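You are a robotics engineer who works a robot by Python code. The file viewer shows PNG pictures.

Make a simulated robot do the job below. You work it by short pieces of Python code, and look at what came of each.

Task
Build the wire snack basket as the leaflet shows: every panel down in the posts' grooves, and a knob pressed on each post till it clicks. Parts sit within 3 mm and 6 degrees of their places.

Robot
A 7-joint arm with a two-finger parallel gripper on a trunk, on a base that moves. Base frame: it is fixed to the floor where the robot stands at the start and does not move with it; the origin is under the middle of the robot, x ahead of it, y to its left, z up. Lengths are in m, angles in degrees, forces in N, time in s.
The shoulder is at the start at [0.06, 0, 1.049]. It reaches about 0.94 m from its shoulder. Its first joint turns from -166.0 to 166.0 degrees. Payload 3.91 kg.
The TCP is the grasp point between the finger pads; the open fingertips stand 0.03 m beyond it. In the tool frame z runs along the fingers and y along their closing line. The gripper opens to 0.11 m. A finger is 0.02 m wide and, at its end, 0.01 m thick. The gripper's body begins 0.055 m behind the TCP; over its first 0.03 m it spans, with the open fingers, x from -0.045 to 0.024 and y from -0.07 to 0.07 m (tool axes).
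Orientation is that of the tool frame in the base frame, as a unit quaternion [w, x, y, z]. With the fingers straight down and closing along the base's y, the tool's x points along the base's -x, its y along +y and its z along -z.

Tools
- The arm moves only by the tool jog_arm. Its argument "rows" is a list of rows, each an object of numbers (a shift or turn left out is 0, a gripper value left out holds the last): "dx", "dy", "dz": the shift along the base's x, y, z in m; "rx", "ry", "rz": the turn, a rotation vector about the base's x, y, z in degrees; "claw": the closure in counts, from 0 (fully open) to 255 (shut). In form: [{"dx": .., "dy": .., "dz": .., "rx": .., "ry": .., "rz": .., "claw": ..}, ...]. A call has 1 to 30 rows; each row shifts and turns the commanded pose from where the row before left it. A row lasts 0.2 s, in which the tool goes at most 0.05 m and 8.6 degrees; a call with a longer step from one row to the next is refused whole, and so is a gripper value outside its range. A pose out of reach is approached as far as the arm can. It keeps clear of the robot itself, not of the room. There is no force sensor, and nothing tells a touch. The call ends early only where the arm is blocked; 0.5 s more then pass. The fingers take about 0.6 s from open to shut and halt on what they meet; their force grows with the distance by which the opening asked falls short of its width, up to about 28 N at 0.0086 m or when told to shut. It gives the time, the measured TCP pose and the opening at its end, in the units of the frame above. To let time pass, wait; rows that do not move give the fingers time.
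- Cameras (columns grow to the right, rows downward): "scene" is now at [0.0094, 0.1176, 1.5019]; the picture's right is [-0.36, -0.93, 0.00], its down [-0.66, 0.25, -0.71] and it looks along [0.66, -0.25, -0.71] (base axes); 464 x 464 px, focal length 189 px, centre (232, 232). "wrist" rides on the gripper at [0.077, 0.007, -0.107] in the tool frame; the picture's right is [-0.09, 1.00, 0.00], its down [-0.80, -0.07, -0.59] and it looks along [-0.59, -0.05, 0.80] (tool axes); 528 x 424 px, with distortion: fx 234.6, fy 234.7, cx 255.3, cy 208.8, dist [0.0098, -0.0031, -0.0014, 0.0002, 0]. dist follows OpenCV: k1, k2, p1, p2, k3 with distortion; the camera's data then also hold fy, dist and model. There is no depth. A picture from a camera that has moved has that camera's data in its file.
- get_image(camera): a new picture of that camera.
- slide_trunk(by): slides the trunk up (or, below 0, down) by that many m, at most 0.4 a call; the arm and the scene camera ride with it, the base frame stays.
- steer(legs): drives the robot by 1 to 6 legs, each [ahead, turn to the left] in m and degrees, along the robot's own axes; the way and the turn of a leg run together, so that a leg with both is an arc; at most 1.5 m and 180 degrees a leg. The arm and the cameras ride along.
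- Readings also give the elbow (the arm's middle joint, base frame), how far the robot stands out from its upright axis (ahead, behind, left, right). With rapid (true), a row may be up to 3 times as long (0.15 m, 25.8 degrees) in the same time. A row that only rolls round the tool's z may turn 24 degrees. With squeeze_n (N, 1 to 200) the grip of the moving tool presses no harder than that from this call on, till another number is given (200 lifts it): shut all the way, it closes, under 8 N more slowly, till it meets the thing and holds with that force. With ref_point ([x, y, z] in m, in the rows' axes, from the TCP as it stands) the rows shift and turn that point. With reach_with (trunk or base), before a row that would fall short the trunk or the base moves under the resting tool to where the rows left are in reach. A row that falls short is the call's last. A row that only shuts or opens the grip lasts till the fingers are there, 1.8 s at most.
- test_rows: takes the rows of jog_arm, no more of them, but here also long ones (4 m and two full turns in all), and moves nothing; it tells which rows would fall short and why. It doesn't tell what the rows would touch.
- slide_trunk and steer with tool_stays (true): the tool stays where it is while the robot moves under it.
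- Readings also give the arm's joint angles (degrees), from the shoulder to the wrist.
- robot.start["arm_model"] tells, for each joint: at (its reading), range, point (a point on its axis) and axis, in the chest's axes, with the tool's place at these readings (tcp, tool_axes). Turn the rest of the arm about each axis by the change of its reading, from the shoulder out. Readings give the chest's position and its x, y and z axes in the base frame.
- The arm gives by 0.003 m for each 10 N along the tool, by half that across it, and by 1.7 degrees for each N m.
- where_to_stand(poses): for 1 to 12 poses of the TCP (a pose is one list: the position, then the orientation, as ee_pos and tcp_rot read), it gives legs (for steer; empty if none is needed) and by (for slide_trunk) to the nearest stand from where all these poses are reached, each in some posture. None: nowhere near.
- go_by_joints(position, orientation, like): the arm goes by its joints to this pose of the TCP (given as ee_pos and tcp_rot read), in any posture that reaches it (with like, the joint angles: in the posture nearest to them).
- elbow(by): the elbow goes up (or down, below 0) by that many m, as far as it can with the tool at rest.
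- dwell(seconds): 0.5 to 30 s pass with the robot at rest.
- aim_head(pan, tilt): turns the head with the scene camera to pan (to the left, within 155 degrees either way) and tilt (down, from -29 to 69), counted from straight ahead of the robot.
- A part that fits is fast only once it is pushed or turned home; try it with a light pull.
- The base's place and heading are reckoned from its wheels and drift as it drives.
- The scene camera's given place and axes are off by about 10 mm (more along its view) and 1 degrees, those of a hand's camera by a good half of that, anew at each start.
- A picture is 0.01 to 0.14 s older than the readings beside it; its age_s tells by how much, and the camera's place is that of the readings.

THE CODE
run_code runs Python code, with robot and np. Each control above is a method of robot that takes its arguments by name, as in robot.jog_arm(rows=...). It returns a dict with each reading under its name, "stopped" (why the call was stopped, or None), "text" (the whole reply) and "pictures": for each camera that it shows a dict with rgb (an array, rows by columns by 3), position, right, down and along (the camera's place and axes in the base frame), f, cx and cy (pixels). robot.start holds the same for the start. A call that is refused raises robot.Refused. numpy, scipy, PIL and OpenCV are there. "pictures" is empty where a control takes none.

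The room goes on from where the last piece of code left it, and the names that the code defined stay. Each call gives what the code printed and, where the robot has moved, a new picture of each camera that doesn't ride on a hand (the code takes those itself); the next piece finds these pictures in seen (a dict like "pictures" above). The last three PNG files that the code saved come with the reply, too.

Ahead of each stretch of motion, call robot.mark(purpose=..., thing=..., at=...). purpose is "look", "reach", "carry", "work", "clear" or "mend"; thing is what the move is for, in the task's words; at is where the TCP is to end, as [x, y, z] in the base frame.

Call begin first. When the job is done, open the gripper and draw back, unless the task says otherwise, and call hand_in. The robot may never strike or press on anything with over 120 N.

Request:
begin()

```text
The code runs in /workdir/runs/start0.
time_s: 0.0
ee_pos: [0.4028, 0.2471, 1.1039]
tcp_rot: [-0.001, -0.001, 1.0, 0.0]
finger_gap: 0.1101
joint angles: [-45.7, 7.7, -10.8, 107.2, 1.6, 65.3, 34.3]
elbow: [0.126, 0.0569, 1.4217]
trunk travel left (down, up): [-0.494, 0.116]
robot x, y, heading: [-0.0023, 0.0033, -0.1]
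stands out: [0.457, 0.25, 0.317, 0.258]
chest position: [-0.0001, 0.0002, 1.0489]
chest axes: [[1.0, 0.0, 0.0], [0.0, 1.0, -0.0002], [0.0, 0.0002, 1.0]]
head pan, tilt: [-20.8, 45.2]
at 0 s; pictures: scene
```

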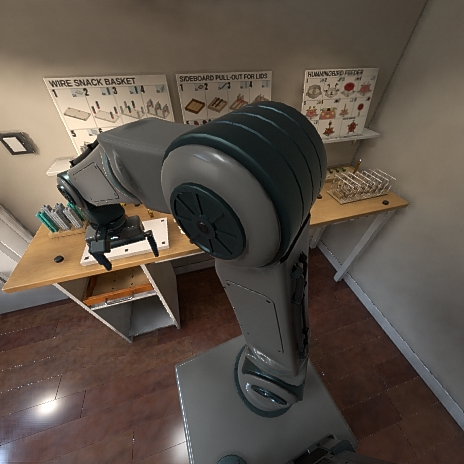

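```python
import pprint
from PIL import Image
st=robot.start
for k,v in st.items():
    if k!='pictures': print(k, v)
def sv(p,name,s=2):
    im=Image.fromarray(p['rgb']); im=im.resize((im.width*s,im.height*s),Image.LANCZOS); im.save(name)
a=robot.get_image(camera='wrist')
print({k:v for k,v in a['pictures']['wrist'].items() if k!='rgb'})
sv(a['pictures']['wrist'],'w.png')
b=robot.get_image(camera='scene')
print({k:v for k,v in b['pictures']['scene'].items() if k!='rgb'})
sv(b['pictures']['scene'],'s.png',3)
```

```text
stopped None
text time_s: 0.0
ee_pos: [0.4028, 0.2471, 1.1039]
tcp_rot: [-0.001, -0.001, 1.0, 0.0]
finger_gap: 0.1101
joint angles: [-45.7, 7.7, -10.8, 107.2, 1.6, 65.3, 34.3]
elbow: [0.126, 0.0569, 1.4217]
trunk travel left (down, up): [-0.494, 0.116]
robot x, y, heading: [-0.0023, 0.0033, -0.1]
stands out: [0.457, 0.25, 0.317, 0.258]
chest position: [-0.0001, 0.0002, 1.0489]
chest axes: [[1.0, 0.0, 0.0], [0.0, 1.0, -0.0002], [0.0, 0.0002, 1.0]]
head pan, tilt: [-20.8, 45.2]
time_s 0.0
ee_pos [0.4028, 0.2471, 1.1039]
tcp_rot [-0.001, -0.001, 1.0, 0.0]
finger_gap 0.1101
joint angles [-45.7, 7.7, -10.8, 107.2, 1.6, 65.3, 34.3]
elbow [0.126, 0.0569, 1.4217]
trunk travel left (down, up) [-0.494, 0.116]
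robot x, y, heading [-0.0023, 0.0033, -0.1]
stands out [0.457, 0.25, 0.317, 0.258]
chest position [-0.0001, 0.0002, 1.0489]
chest axes [[1.0, 0.0, 0.0], [0.0, 1.0, -0.0002], [0.0, 0.0002, 1.0]]
head pan, tilt [-20.8, 45.2]
arm_model {'at': [-45.7, 7.66, -10.83, 107.16, 1.59, 65.33, 34.3], 'range': [[-164.0, 164.0], [-84.0, 118.0], [-147.0, 147.0], [2.0, 147.0], [-164.0, 164.0], [-115.0, 115.0], [-172.0, 172.0]], 'point': [[0.06, -0.0001, -0.1599], [0.06, -0.0002, 0.0001], [0.0706, 0.0107, 0.113], [0.1261, 0.0574, 0.3717], [0.2226, 0.1245, 0.3593], [0.4013, 0.2464, 0.26], [0.4013, 0.2464, 0.19]], 'axis': [[0.0, 0.0002, -1.0], [-0.7157, 0.6985, 0.0001], [0.093, 0.0952, 0.9911], [-0.5729, 0.8193, -0.0249], [0.7507, 0.5122, -0.4173], [-0.5635, 0.8261, 0.0002], [-0.0001, 0.0002, -1.0]], 'slides': [False, False, False, False, False, False, False], 'tcp': [0.4013, 0.2464, 0.055], 'tool_axes': [[-1.0, 0.0, 0.0001], [0.0, 1.0, 0.0002], [-0.0001, 0.0002, -1.0]]}
{'position': array([0.3241, 0.2522, 1.2101]), 'right': array([0.0887, 0.996 , 0.0011]), 'down': array([ 0.8007, -0.0721,  0.5948]), 'along': array([ 0.5925, -0.052 , -0.8039]), 'f': 234.6, 'cx': 255.3, 'cy': 208.8, 'fy': 234.7, 'dist': array([ 0.0098, -0.0031, -0.0014,  0.0002,  0.    ]), 'model': 'radial', 'age_s': 0.096}
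{'position': array([0.0094, 0.1176, 1.5019]), 'right': array([-3.552e-01, -9.348e-01,  1.000e-04]), 'down': array([-0.6628,  0.2517, -0.7053]), 'along': array([ 0.6593, -0.2506, -0.7089]), 'f': 189.2, 'cx': 232.0, 'cy': 232.0, 'age_s': 0.102}
at 0 s; pictures: w.png, s.png
```

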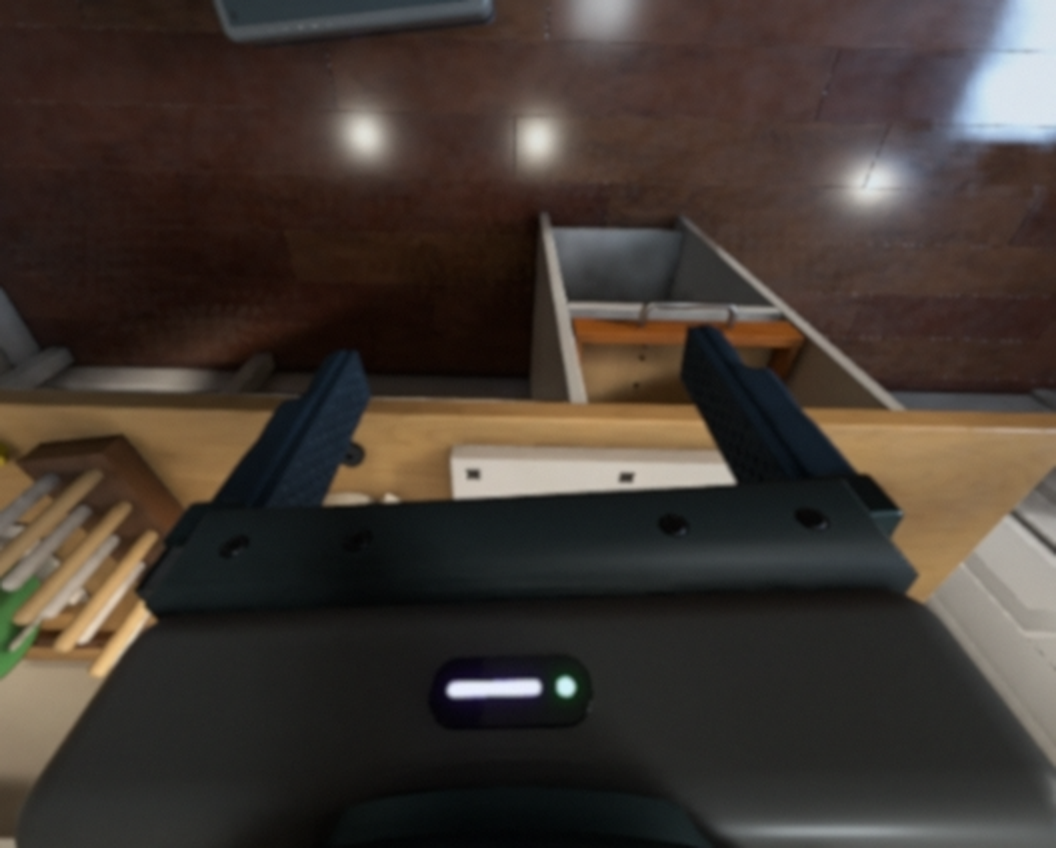

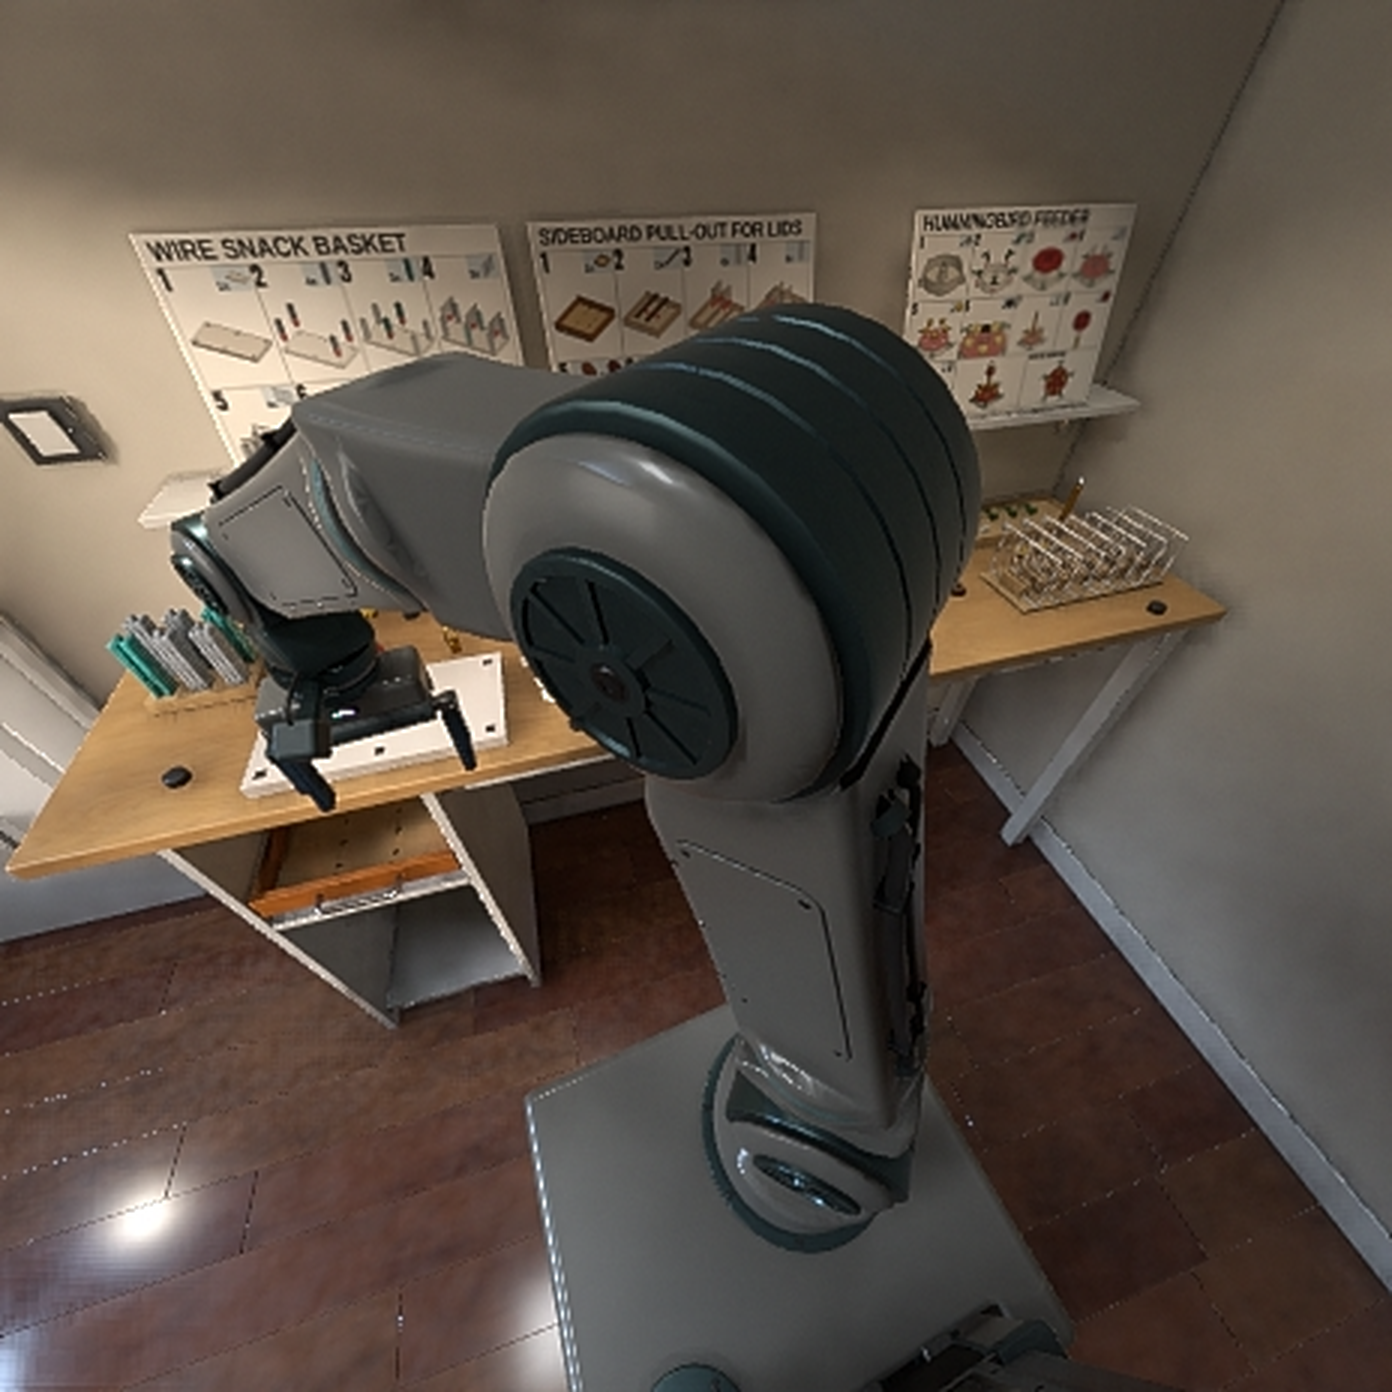

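```python
def crop(p,box,name,s=6):
    rgb=p['rgb'] if isinstance(p,dict) else p
    im=Image.fromarray(rgb).crop(box); im=im.resize((im.width*s,im.height*s),Image.BICUBIC); im.save(name)
p=b['pictures']['scene']
crop(p,(30,65,190,175),'c1.png',8)
crop(p,(0,180,200,300),'c2.png',7)
crop(p,(290,140,420,230),'c3.png',9)
```

```text
at 0 s; pictures: c1.png, c2.png, c3.png
```

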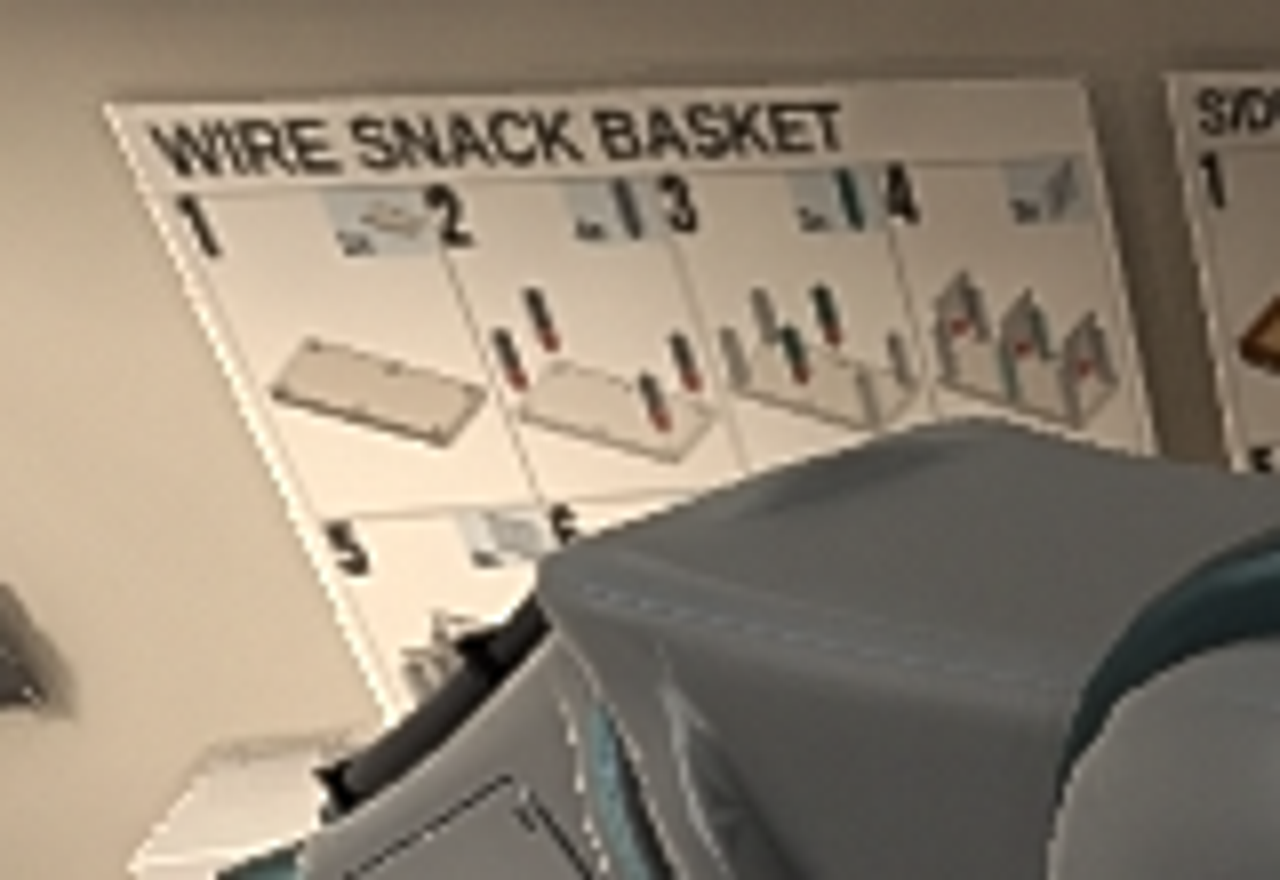

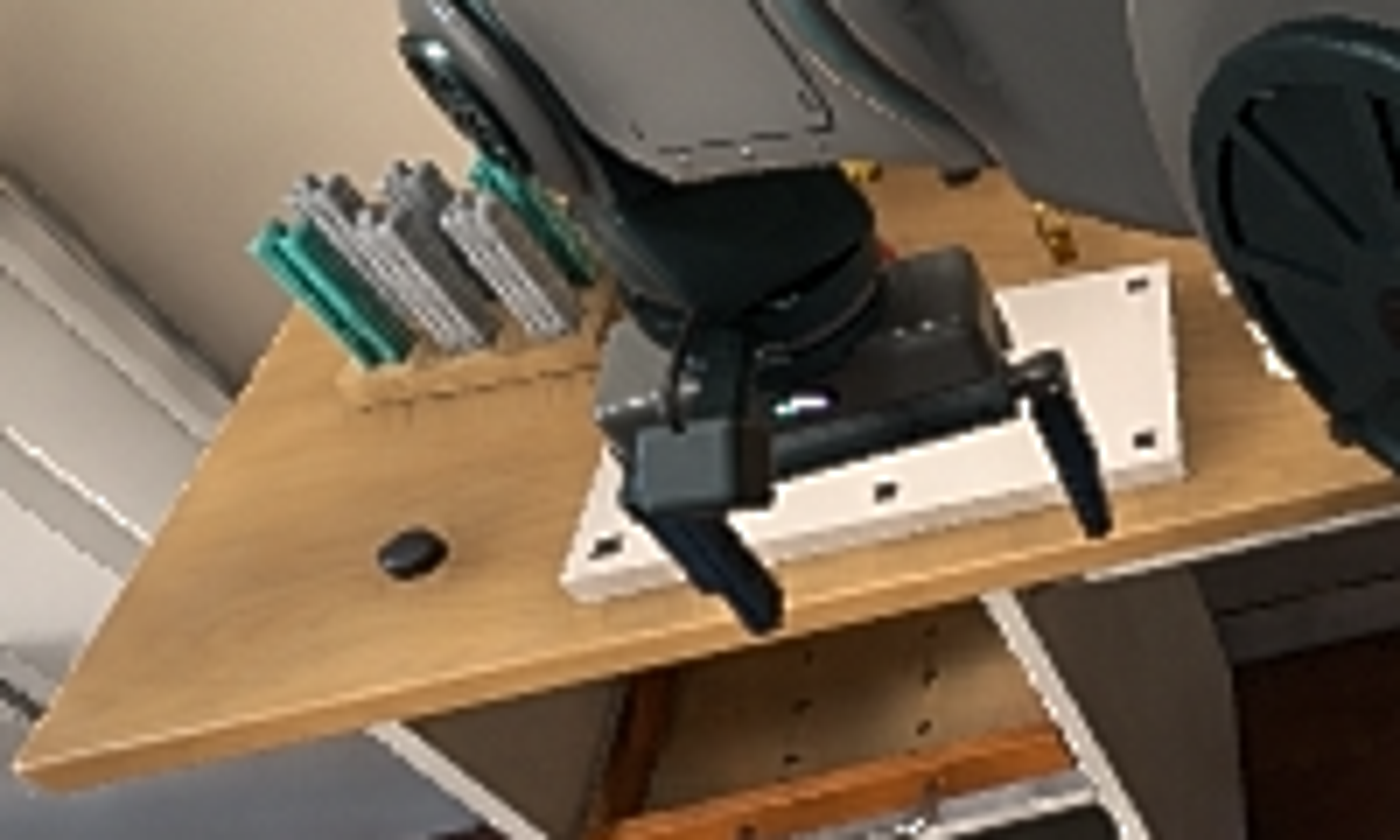

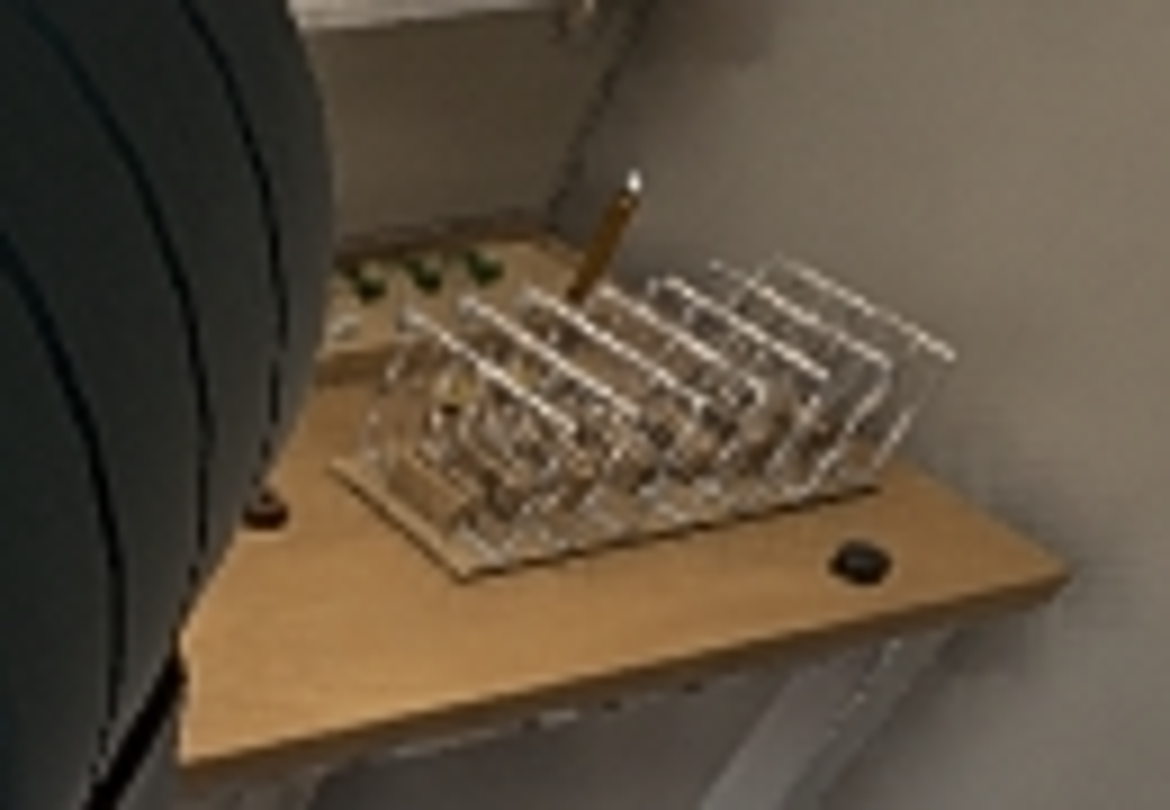

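```python
import cv2
from scipy.spatial.transform import Rotation as Rot
from scipy.optimize import least_squares
np.set_printoptions(precision=4,suppress=True,linewidth=160)
def KD(p):
    K=np.array([[p['f'],0,p['cx']],[0,p.get('fy',p['f']),p['cy']],[0,0,1.]])
    D=np.array(p.get('dist',np.zeros(5)),float)
    return K,D
def camR(p):
    R=np.array([p['right'],p['down'],p['along']],float).T
    u,s,vt=np.linalg.svd(R); return u@vt
def ray(p,uv):
    K,D=KD(p)
    n=cv2.undistortPoints(np.array([[uv]],float),K,D)[0,0]
    d=camR(p)@np.array([n[0],n[1],1.]); return np.array(p['position'],float),d/np.linalg.norm(d)
def onz(p,uv,z):
    o,d=ray(p,uv); return o+d*(z-o[2])/d[2]
def onx(p,uv,x):
    o,d=ray(p,uv); return o+d*(x-o[0])/d[0]
def proj(p,X):
    X=np.atleast_2d(np.array(X,float)); K,D=KD(p)
    Y=(X-np.array(p['position']))@camR(p)
    return cv2.projectPoints(Y,np.zeros(3),np.zeros(3),K,D)[0][:,0]
def tri(obs):
    A=np.zeros((3,3));bb=np.zeros(3);rs=[]
    for p,uv in obs:
        o,d=ray(p,uv);M=np.eye(3)-np.outer(d,d);A+=M;bb+=M@o;rs.append((o,M))
    X=np.linalg.solve(A,bb)
    return X,[round(float(np.linalg.norm(M@(X-o))),4) for o,M in rs]
w0=a['pictures']['wrist']; s0=b['pictures']['scene']
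print(tri([(w0,(473/2-.25,474/2-.25)),(s0,(490/3-.33,728/3-.33))]))
print(tri([(w0,(627/2-.25,477/2-.25)),(s0,(379/3-.33,750/3-.33))]))
for n,uv in dict(tl=(3,290),tr=(408,203),knobL=(59,259),knobR=(385.5,202.5),rackp=(341,204),rackp2=(387,194),post=(52,238)).items():
    print(n,onz(s0,uv,0.8),onz(s0,uv,0.85))
```

```text
(array([0.587 , 0.1976, 0.9276]), [0.0004, 0.0004])
(array([0.4969, 0.2979, 1.0307]), [0.0023, 0.0023])
tl [0.6815 0.8443 0.8   ] [0.6336 0.7926 0.85  ]
tr [ 0.5124 -1.2364  0.8   ] [ 0.4765 -1.1399  0.85  ]
knobL [0.7805 0.6725 0.8   ] [0.7255 0.633  0.85  ]
knobR [ 0.5655 -1.111   0.8   ] [ 0.5259 -1.0235  0.85  ]
rackp [ 0.6512 -0.842   0.8   ] [ 0.6055 -0.7736  0.85  ]
rackp2 [ 0.6299 -1.2028  0.8   ] [ 0.5857 -1.1088  0.85  ]
post [0.9462 0.7382 0.8   ] [0.8794 0.694  0.85  ]
at 0 s; pictures: none, as the robot has not moved
```

```python
for uv in [(538/3,985/3),(393/3,1026/3),(1010/3,843/3)]:
    print(onz(s0,uv,0))
print(onz(w0,(545/2,214/2),0),onz(w0,(682/2,216/2),0))
for x in (0.6,0.65,0.7):
    print(x,onx(s0,(425/3,795/3),x),onx(s0,(3,290),x),onx(s0,(408,203),x),onx(w0,(577/2,402/2),x))
for uv in [(530/3,815/3),(950/3,740/3)]: print(onz(s0,uv,0))
```

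```text
[0.601  0.3114 0.    ]
[0.6316 0.6474 0.    ]
[ 0.4999 -1.0659  0.    ]
[0.6126 0.3115 0.    ] [0.6475 0.6425 0.    ]
0.6 [0.6   0.316 0.813] [0.6    0.7562 0.8851] [ 0.6    -1.4722  0.6777] [0.6    0.2958 0.8174]
0.65 [0.65   0.3328 0.7547] [0.65   0.8103 0.8329] [ 0.65   -1.6068  0.6079] [0.65   0.3037 0.7462]
0.7 [0.7    0.3496 0.6963] [0.7    0.8643 0.7807] [ 0.7    -1.7414  0.5382] [0.7    0.3116 0.675 ]
[ 1.1035  0.2501 -0.    ]
[ 0.8925 -1.1598  0.    ]
at 0 s; pictures: none, as the robot has not moved
```

```python
def q2R(q): return Rot.from_quat([q[1],q[2],q[3],q[0]]).as_matrix()
def R2q(R):
    x,y,z,w=Rot.from_matrix(R).as_quat(); return [float(w),float(x),float(y),float(z)]
p0=np.array(st['ee_pos'])
def tr(pts):
    rows=[];c=p0.copy();cy=0
    for x,y,z,yaw in pts:
        d=np.array([x,y,z])-c; rows.append(dict(dx=d[0],dy=d[1],dz=d[2],rz=yaw-cy)); c=np.array([x,y,z]);cy=yaw
    r=robot.test_rows(rows=rows); print(r['text'])
tr([(0.3,0.5,1.05,45),(0.1,0.5,1.05,90),(-0.1,0.5,1.05,90),(-0.1,0.5,0.9,90),(-0.3,0.55,0.9,90),(-0.3,0.45,1.1,90)])
tr([(0.5,0,1.05,-20),(0.3,-0.5,1.05,-60),(0.1,-0.5,1.05,-90),(-0.1,-0.5,1.05,-90),(-0.1,-0.5,0.9,-90),(-0.3,-0.55,0.9,-90),(-0.3,-0.45,1.1,-90)])
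for z in (0.2,0.3,0.4,0.5): print(z,onz(s0,(527/3,1097/3),z))
```

```text
every row is in reach
every row is in reach
0.2 [0.3295 0.3393 0.2   ]
0.3 [0.3049 0.3223 0.3   ]
0.4 [0.2803 0.3052 0.4   ]
0.5 [0.2557 0.2882 0.5   ]
at 0 s; pictures: scene
```

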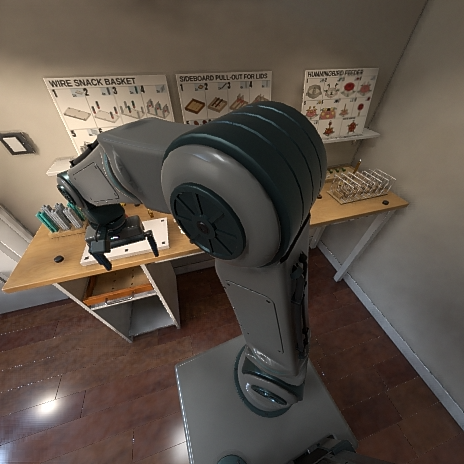

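```python
LOG=[]
def show(r):
    for k in ('time_s','ee_pos','tcp_rot','finger_gap','joint angles','elbow','robot x, y, heading','stopped'):
        if k in r: print(k,r[k],end='; ')
    print()
robot.mark(purpose='reach',thing='posts of the wire snack basket',at=[0.85,0.65,1.1])
r=robot.steer(legs=[[0,-112]]); show(r)
r=robot.aim_head(pan=122,tilt=33); print(r['text'])
s1=robot.get_image(camera='scene')['pictures']['scene']; sv(s1,'s.png',3)
print({k:v for k,v in s1.items() if k!='rgb'})
```

```text
time_s 5.0; ee_pos [0.086, -0.4619, 1.1039]; tcp_rot [-0.001, 0.825, 0.566, 0.0]; finger_gap 0.1101; joint angles [-45.7, 7.6, -10.8, 107.2, 1.6, 65.4, 34.3]; elbow [0.0082, -0.1384, 1.4222]; robot x, y, heading [0.0012, -0.0007, -111.0]; stopped None; 
time_s: 7.7
ee_pos: [0.0857, -0.4616, 1.1038]
tcp_rot: [-0.001, 0.824, 0.566, 0.0]
finger_gap: 0.1101
joint angles: [-45.6, 7.5, -10.8, 107.3, 1.5, 65.4, 34.3]
elbow: [0.0082, -0.1384, 1.4222]
trunk travel left (down, up): [-0.494, 0.116]
robot x, y, heading: [0.0012, -0.0007, -110.9]
stands out: [0.456, 0.254, 0.316, 0.258]
chest position: [0.0001, 0.0, 1.0489]
chest axes: [[-0.3591, -0.9333, 0.0], [0.9333, -0.3591, -0.0002], [0.0001, -0.0001, 1.0]]
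head pan, tilt: [121.9, 32.9]
{'position': array([0.2677, 0.0367, 1.5226]), 'right': array([ 0.1887, -0.982 , -0.0001]), 'down': array([-0.5341, -0.1025, -0.8392]), 'along': array([ 0.8241,  0.1584, -0.5439]), 'f': 189.2, 'cx': 232.0, 'cy': 232.0, 'age_s': 0.121}
at 8 s; pictures: scene, s.png
```

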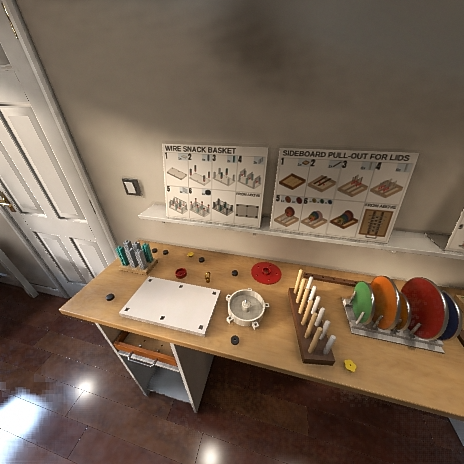

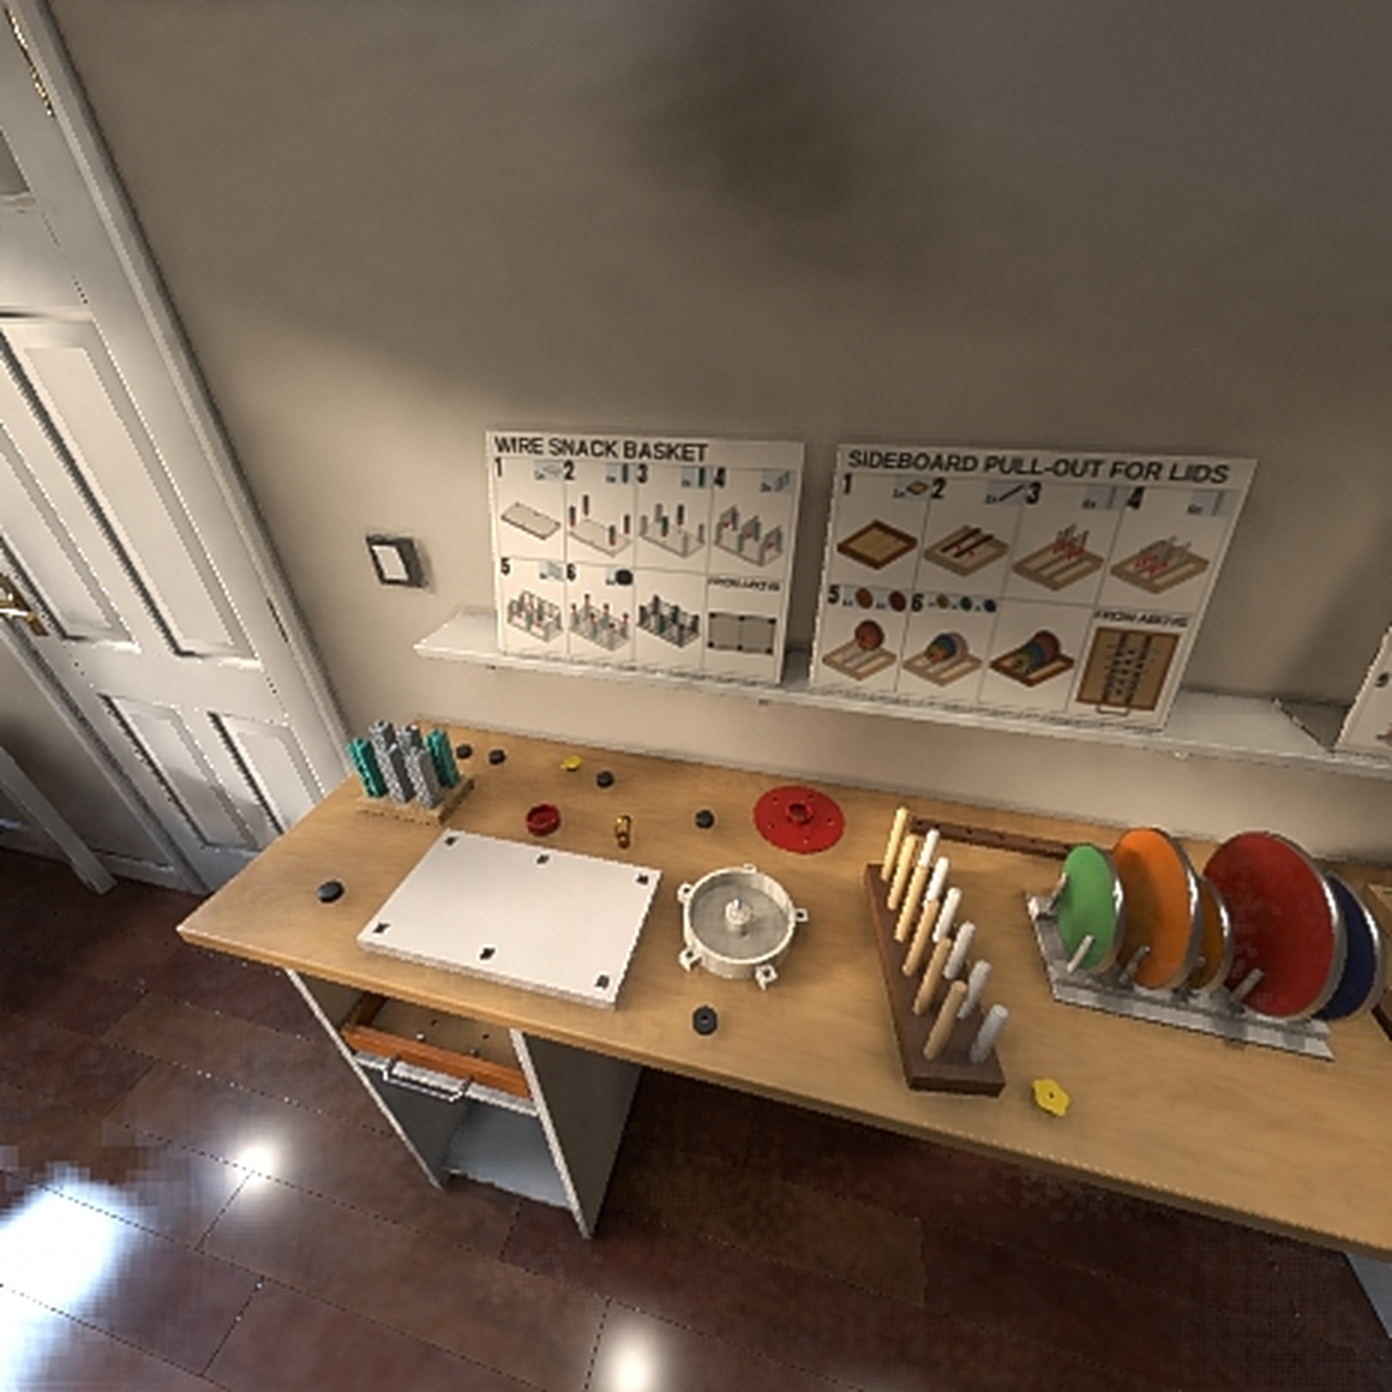

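```python
def stack(cam='scene',n=6):
    ps=[robot.get_image(camera=cam)['pictures'][cam] for i in range(n)]
    p=dict(ps[0]); p['rgb']=np.mean([q['rgb'].astype(float) for q in ps],0).round().astype(np.uint8); return p
s1=stack('scene',4)
crop(s1,(158,138,272,232),'c1.png',12)
crop(s1,(55,230,275,355),'c2.png',7)
c=lambda x,y:(x/3-.33,y/3-.33)
prs=dict(hNR=(c(490,728),c(602,981)),hNM=(c(379,750),c(487,953)),hNL=(c(259,774),c(382,928)),hFR=(c(487,662),c(642,879)),knobL=(c(176,776),c(330,890)),corner=(c(6,868),c(179,931)),leafTL=(c(130,234),c(486,431)),leafTR=(c(497,225),c(805,442)),shelf=(c(138,521),c(415,648)),cab=(c(538,985),c(588,1236)))
for k,(u,v) in prs.items(): print(k,tri([(s0,u),(s1,v)]))
```

```text
hNR (array([0.5906, 0.2009, 0.927 ]), [0.0036, 0.0036])
hNM (array([0.5931, 0.3367, 0.9357]), [0.0023, 0.0023])
hNL (array([0.5962, 0.4693, 0.9427]), [0.0007, 0.0007])
hFR (array([0.7232, 0.1908, 0.9344]), [0.0057, 0.0057])
knobL (array([0.6316, 0.5663, 0.9411]), [0.0018, 0.0018])
corner (array([0.5509, 0.7014, 0.9408]), [0.0018, 0.0018])
leafTL (array([0.8835, 0.3867, 1.4285]), [0.0018, 0.0018])
leafTR (array([0.8113, 0.0424, 1.4342]), [0.0066, 0.0066])
shelf (array([0.8551, 0.5311, 1.1632]), [0.003, 0.003])
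cab (array([0.5657, 0.3012, 0.0979]), [0.0007, 0.0007])
at 8 s; pictures: c1.png, c2.png
```

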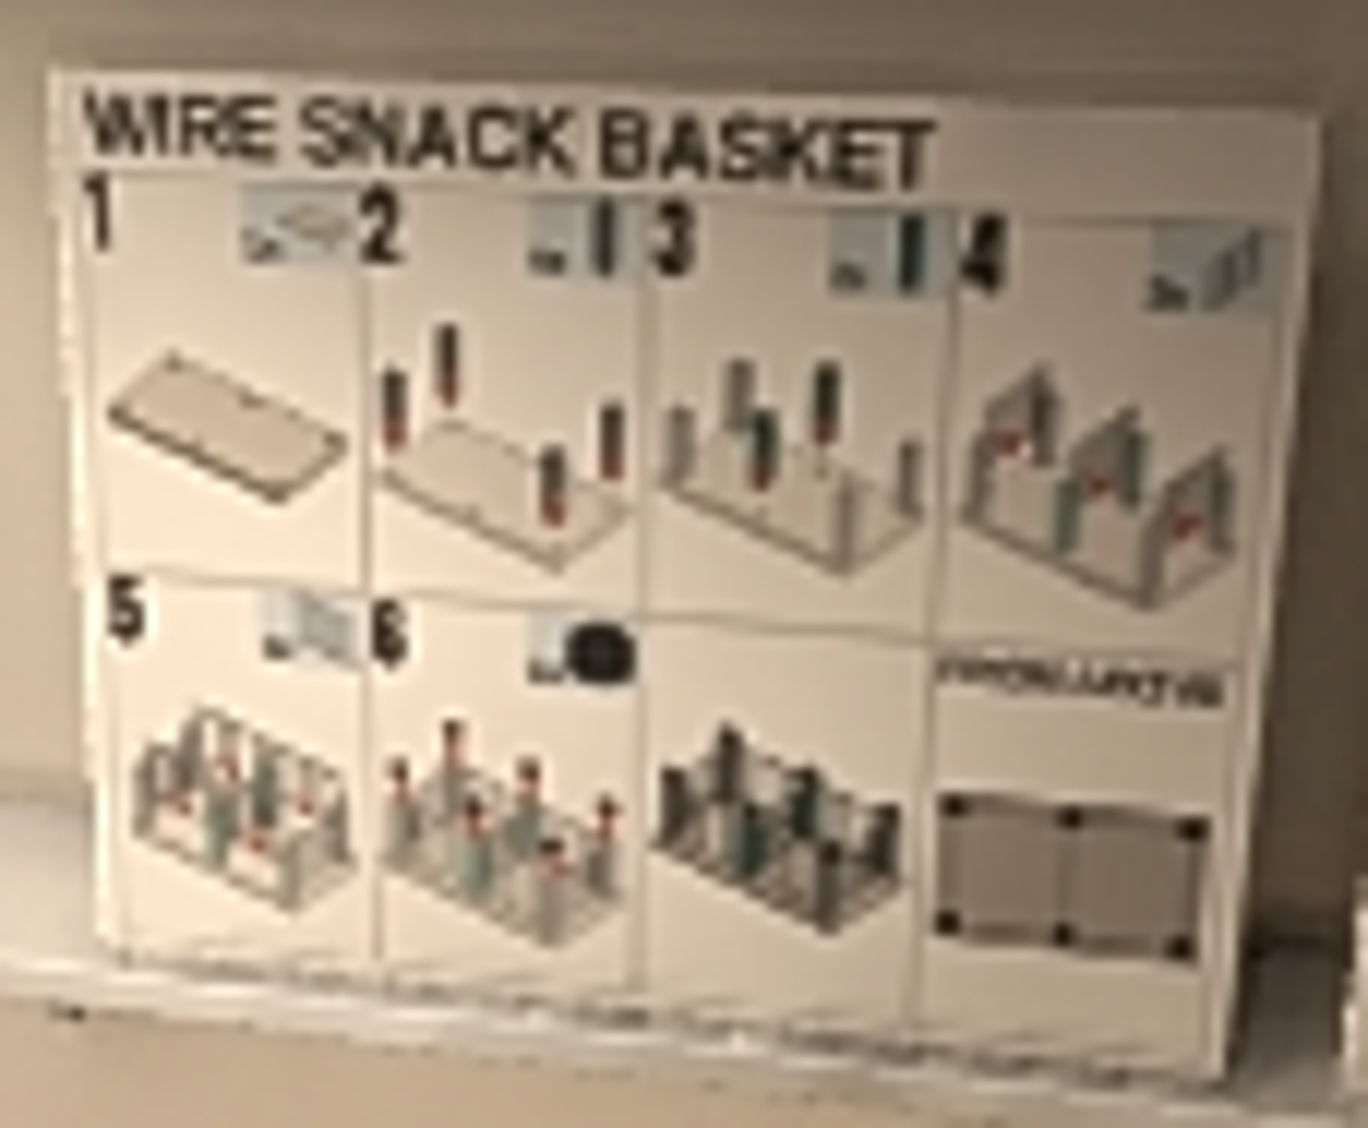

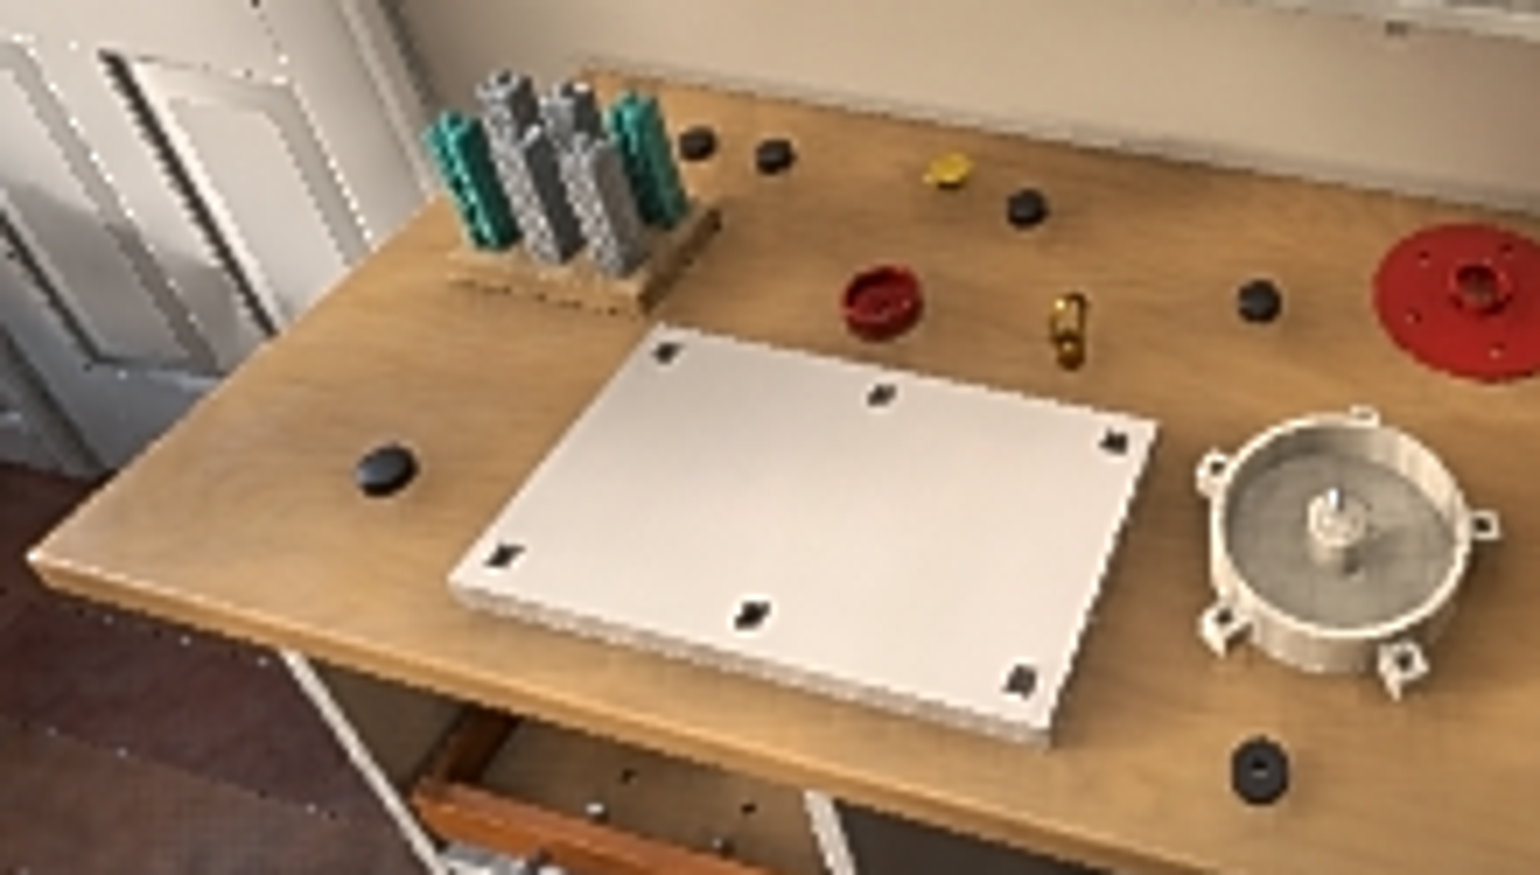

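```python
print(onz(s1,c(588,1236),0),onz(s1,c(443,1190),0))
for z in (0.86,0.89,0.92):
    print('z',z)
    print(' s1 edge',onz(s1,c(179,931),z),onz(s1,c(1390,1236),z),'back',onz(s1,c(415,719),z),onz(s1,c(1000,815),z))
    print(' s0 edge',onz(s0,c(6,868),z),onz(s0,c(1226,608),z))
    print(' w0 edge',onz(w0,(20/2,402/2),z),onz(w0,(1040/2,428/2),z))
    print(' holes s1',[onz(s1,c(*u),z+.015)[:2] for u in [(602,981),(487,953),(382,928),(642,879),(543,859),(452,841)]])
    print(' holes w0',onz(w0,(473/2-.25,474/2-.25),z+.015),onz(w0,(627/2-.25,477/2-.25),z+.015))
    print(' knobs',[onz(s1,c(*u),z+.005)[:2] for u in [(330,890),(464,751),(497,757),(604,778),(704,818),(705,1020)]])
    print(' rack',onz(s1,c(357,810),z),onz(s1,c(441,823),z),onz(s1,c(473,786),z))
```

```text
[0.5864 0.3202 0.    ] [0.5976 0.6454 0.    ]
z 0.86
 s1 edge [0.5892 0.7906 0.86  ] [ 0.5381 -0.5256  0.86  ] back [1.0835 0.7751 0.86  ] [ 1.0183 -0.3204  0.86  ]
 s0 edge [0.6307 0.7885 0.86  ] [ 0.4731 -1.1285  0.86  ]
 w0 edge [ 0.526  -0.2087  0.86  ] [0.6397 0.7234 0.86  ]
 holes s1 [array([0.6207, 0.2191]), array([0.6282, 0.3706]), array([0.6349, 0.5207]), array([0.7732, 0.2125]), array([0.7806, 0.3637]), array([0.7873, 0.5127])]
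 holes w0 [0.6352 0.1876 0.875 ] [0.6527 0.3372 0.875 ]
 knobs [array([0.6805, 0.6383]), array([1.0014, 0.6185]), array([0.9966, 0.5498]), array([0.9781, 0.3386]), array([0.916 , 0.1499]), array([0.6043, 0.0922])]
 rack [0.8314 0.7136 0.86  ] [0.8307 0.5618 0.86  ] [0.9209 0.5565 0.86  ]
z 0.89
 s1 edge [0.5746 0.7565 0.89  ] [ 0.5259 -0.5002  0.89  ] back [1.0466 0.7417 0.89  ] [ 0.9843 -0.3042  0.89  ]
 s0 edge [0.6017 0.7572 0.89  ] [ 0.4514 -1.0702  0.89  ]
 w0 edge [ 0.5087 -0.1692  0.89  ] [0.6127 0.683  0.89  ]
 holes s1 [array([0.6043, 0.2107]), array([0.6115, 0.3551]), array([0.6179, 0.4983]), array([0.7498, 0.2043]), array([0.7569, 0.3486]), array([0.7632, 0.4907])]
 holes w0 [0.6074 0.1933 0.905 ] [0.6233 0.3296 0.905 ]
 knobs [array([0.6617, 0.6108]), array([0.9679, 0.5919]), array([0.9634, 0.5264]), array([0.9457, 0.3248]), array([0.8864, 0.1447]), array([0.5889, 0.0897])]
 rack [0.8058 0.683  0.89  ] [0.8053 0.538  0.89  ] [0.8914 0.533  0.89  ]
z 0.92
 s1 edge [0.5601 0.7223 0.92  ] [ 0.5136 -0.4747  0.92  ] back [1.0097 0.7083 0.92  ] [ 0.9503 -0.2881  0.92  ]
 s0 edge [0.5726 0.7258 0.92  ] [ 0.4298 -1.012   0.92  ]
 w0 edge [ 0.4914 -0.1297  0.92  ] [0.5856 0.6426 0.92  ]
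 holes s1 [array([0.588 , 0.2022]), array([0.5948, 0.3396]), array([0.6009, 0.4758]), array([0.7263, 0.1962]), array([0.7331, 0.3334]), array([0.7391, 0.4686])]
 holes w0 [0.5795 0.1991 0.935 ] [0.5939 0.322  0.935 ]
 knobs [array([0.6428, 0.5834]), array([0.9344, 0.5654]), array([0.9301, 0.503 ]), array([0.9133, 0.3111]), array([0.8568, 0.1396]), array([0.5736, 0.0871])]
 rack [0.7803 0.6523 0.92  ] [0.7798 0.5142 0.92  ] [0.8618 0.5094 0.92  ]
at 8 s; pictures: none, as the robot has not moved
```

```python
robot.mark(purpose='reach',thing='posts of the wire snack basket',at=[0.43,0.29,1.10])
r=robot.steer(legs=[[-0.35,0],[-0.38,17.5]]); show(r)
r=robot.aim_head(pan=68,tilt=48); print(r['text'])
s2=stack('scene',3); sv(s2,'s.png',3)
w2=stack('wrist',3); sv(w2,'w.png',2)
print({k:v for k,v in s2.items() if k!='rgb'})
```

```text
time_s 12.2; ee_pos [0.4205, 0.2637, 1.1046]; tcp_rot [0.0, 0.736, 0.677, 0.0]; finger_gap 0.1101; joint angles [-45.7, 7.6, -10.7, 107.1, 1.5, 65.4, 34.4]; elbow [0.2558, 0.5518, 1.4196]; robot x, y, heading [0.2069, 0.6822, -94.8]; stopped None; 
time_s: 13.8
ee_pos: [0.4205, 0.2635, 1.1044]
tcp_rot: [0.0, 0.736, 0.677, 0.0]
finger_gap: 0.1101
joint angles: [-45.7, 7.6, -10.7, 107.1, 1.6, 65.4, 34.4]
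elbow: [0.2558, 0.5518, 1.4196]
trunk travel left (down, up): [-0.494, 0.116]
robot x, y, heading: [0.2069, 0.6822, -94.8]
stands out: [0.456, 0.259, 0.317, 0.258]
chest position: [0.2078, 0.6826, 1.0492]
chest axes: [[-0.0832, -0.9965, 0.0], [0.9965, -0.0832, -0.0002], [0.0002, 0.0, 1.0]]
head pan, tilt: [68.1, 47.9]
{'position': array([0.4426, 0.7065, 1.4975]), 'right': array([-0.4485, -0.8938,  0.    ]), 'down': array([-0.6637,  0.333 , -0.6697]), 'along': array([ 0.5986, -0.3004, -0.7426]), 'f': 189.2, 'cx': 232.0, 'cy': 232.0, 'age_s': 0.107}
at 14 s; pictures: scene, s.png, w.png
```

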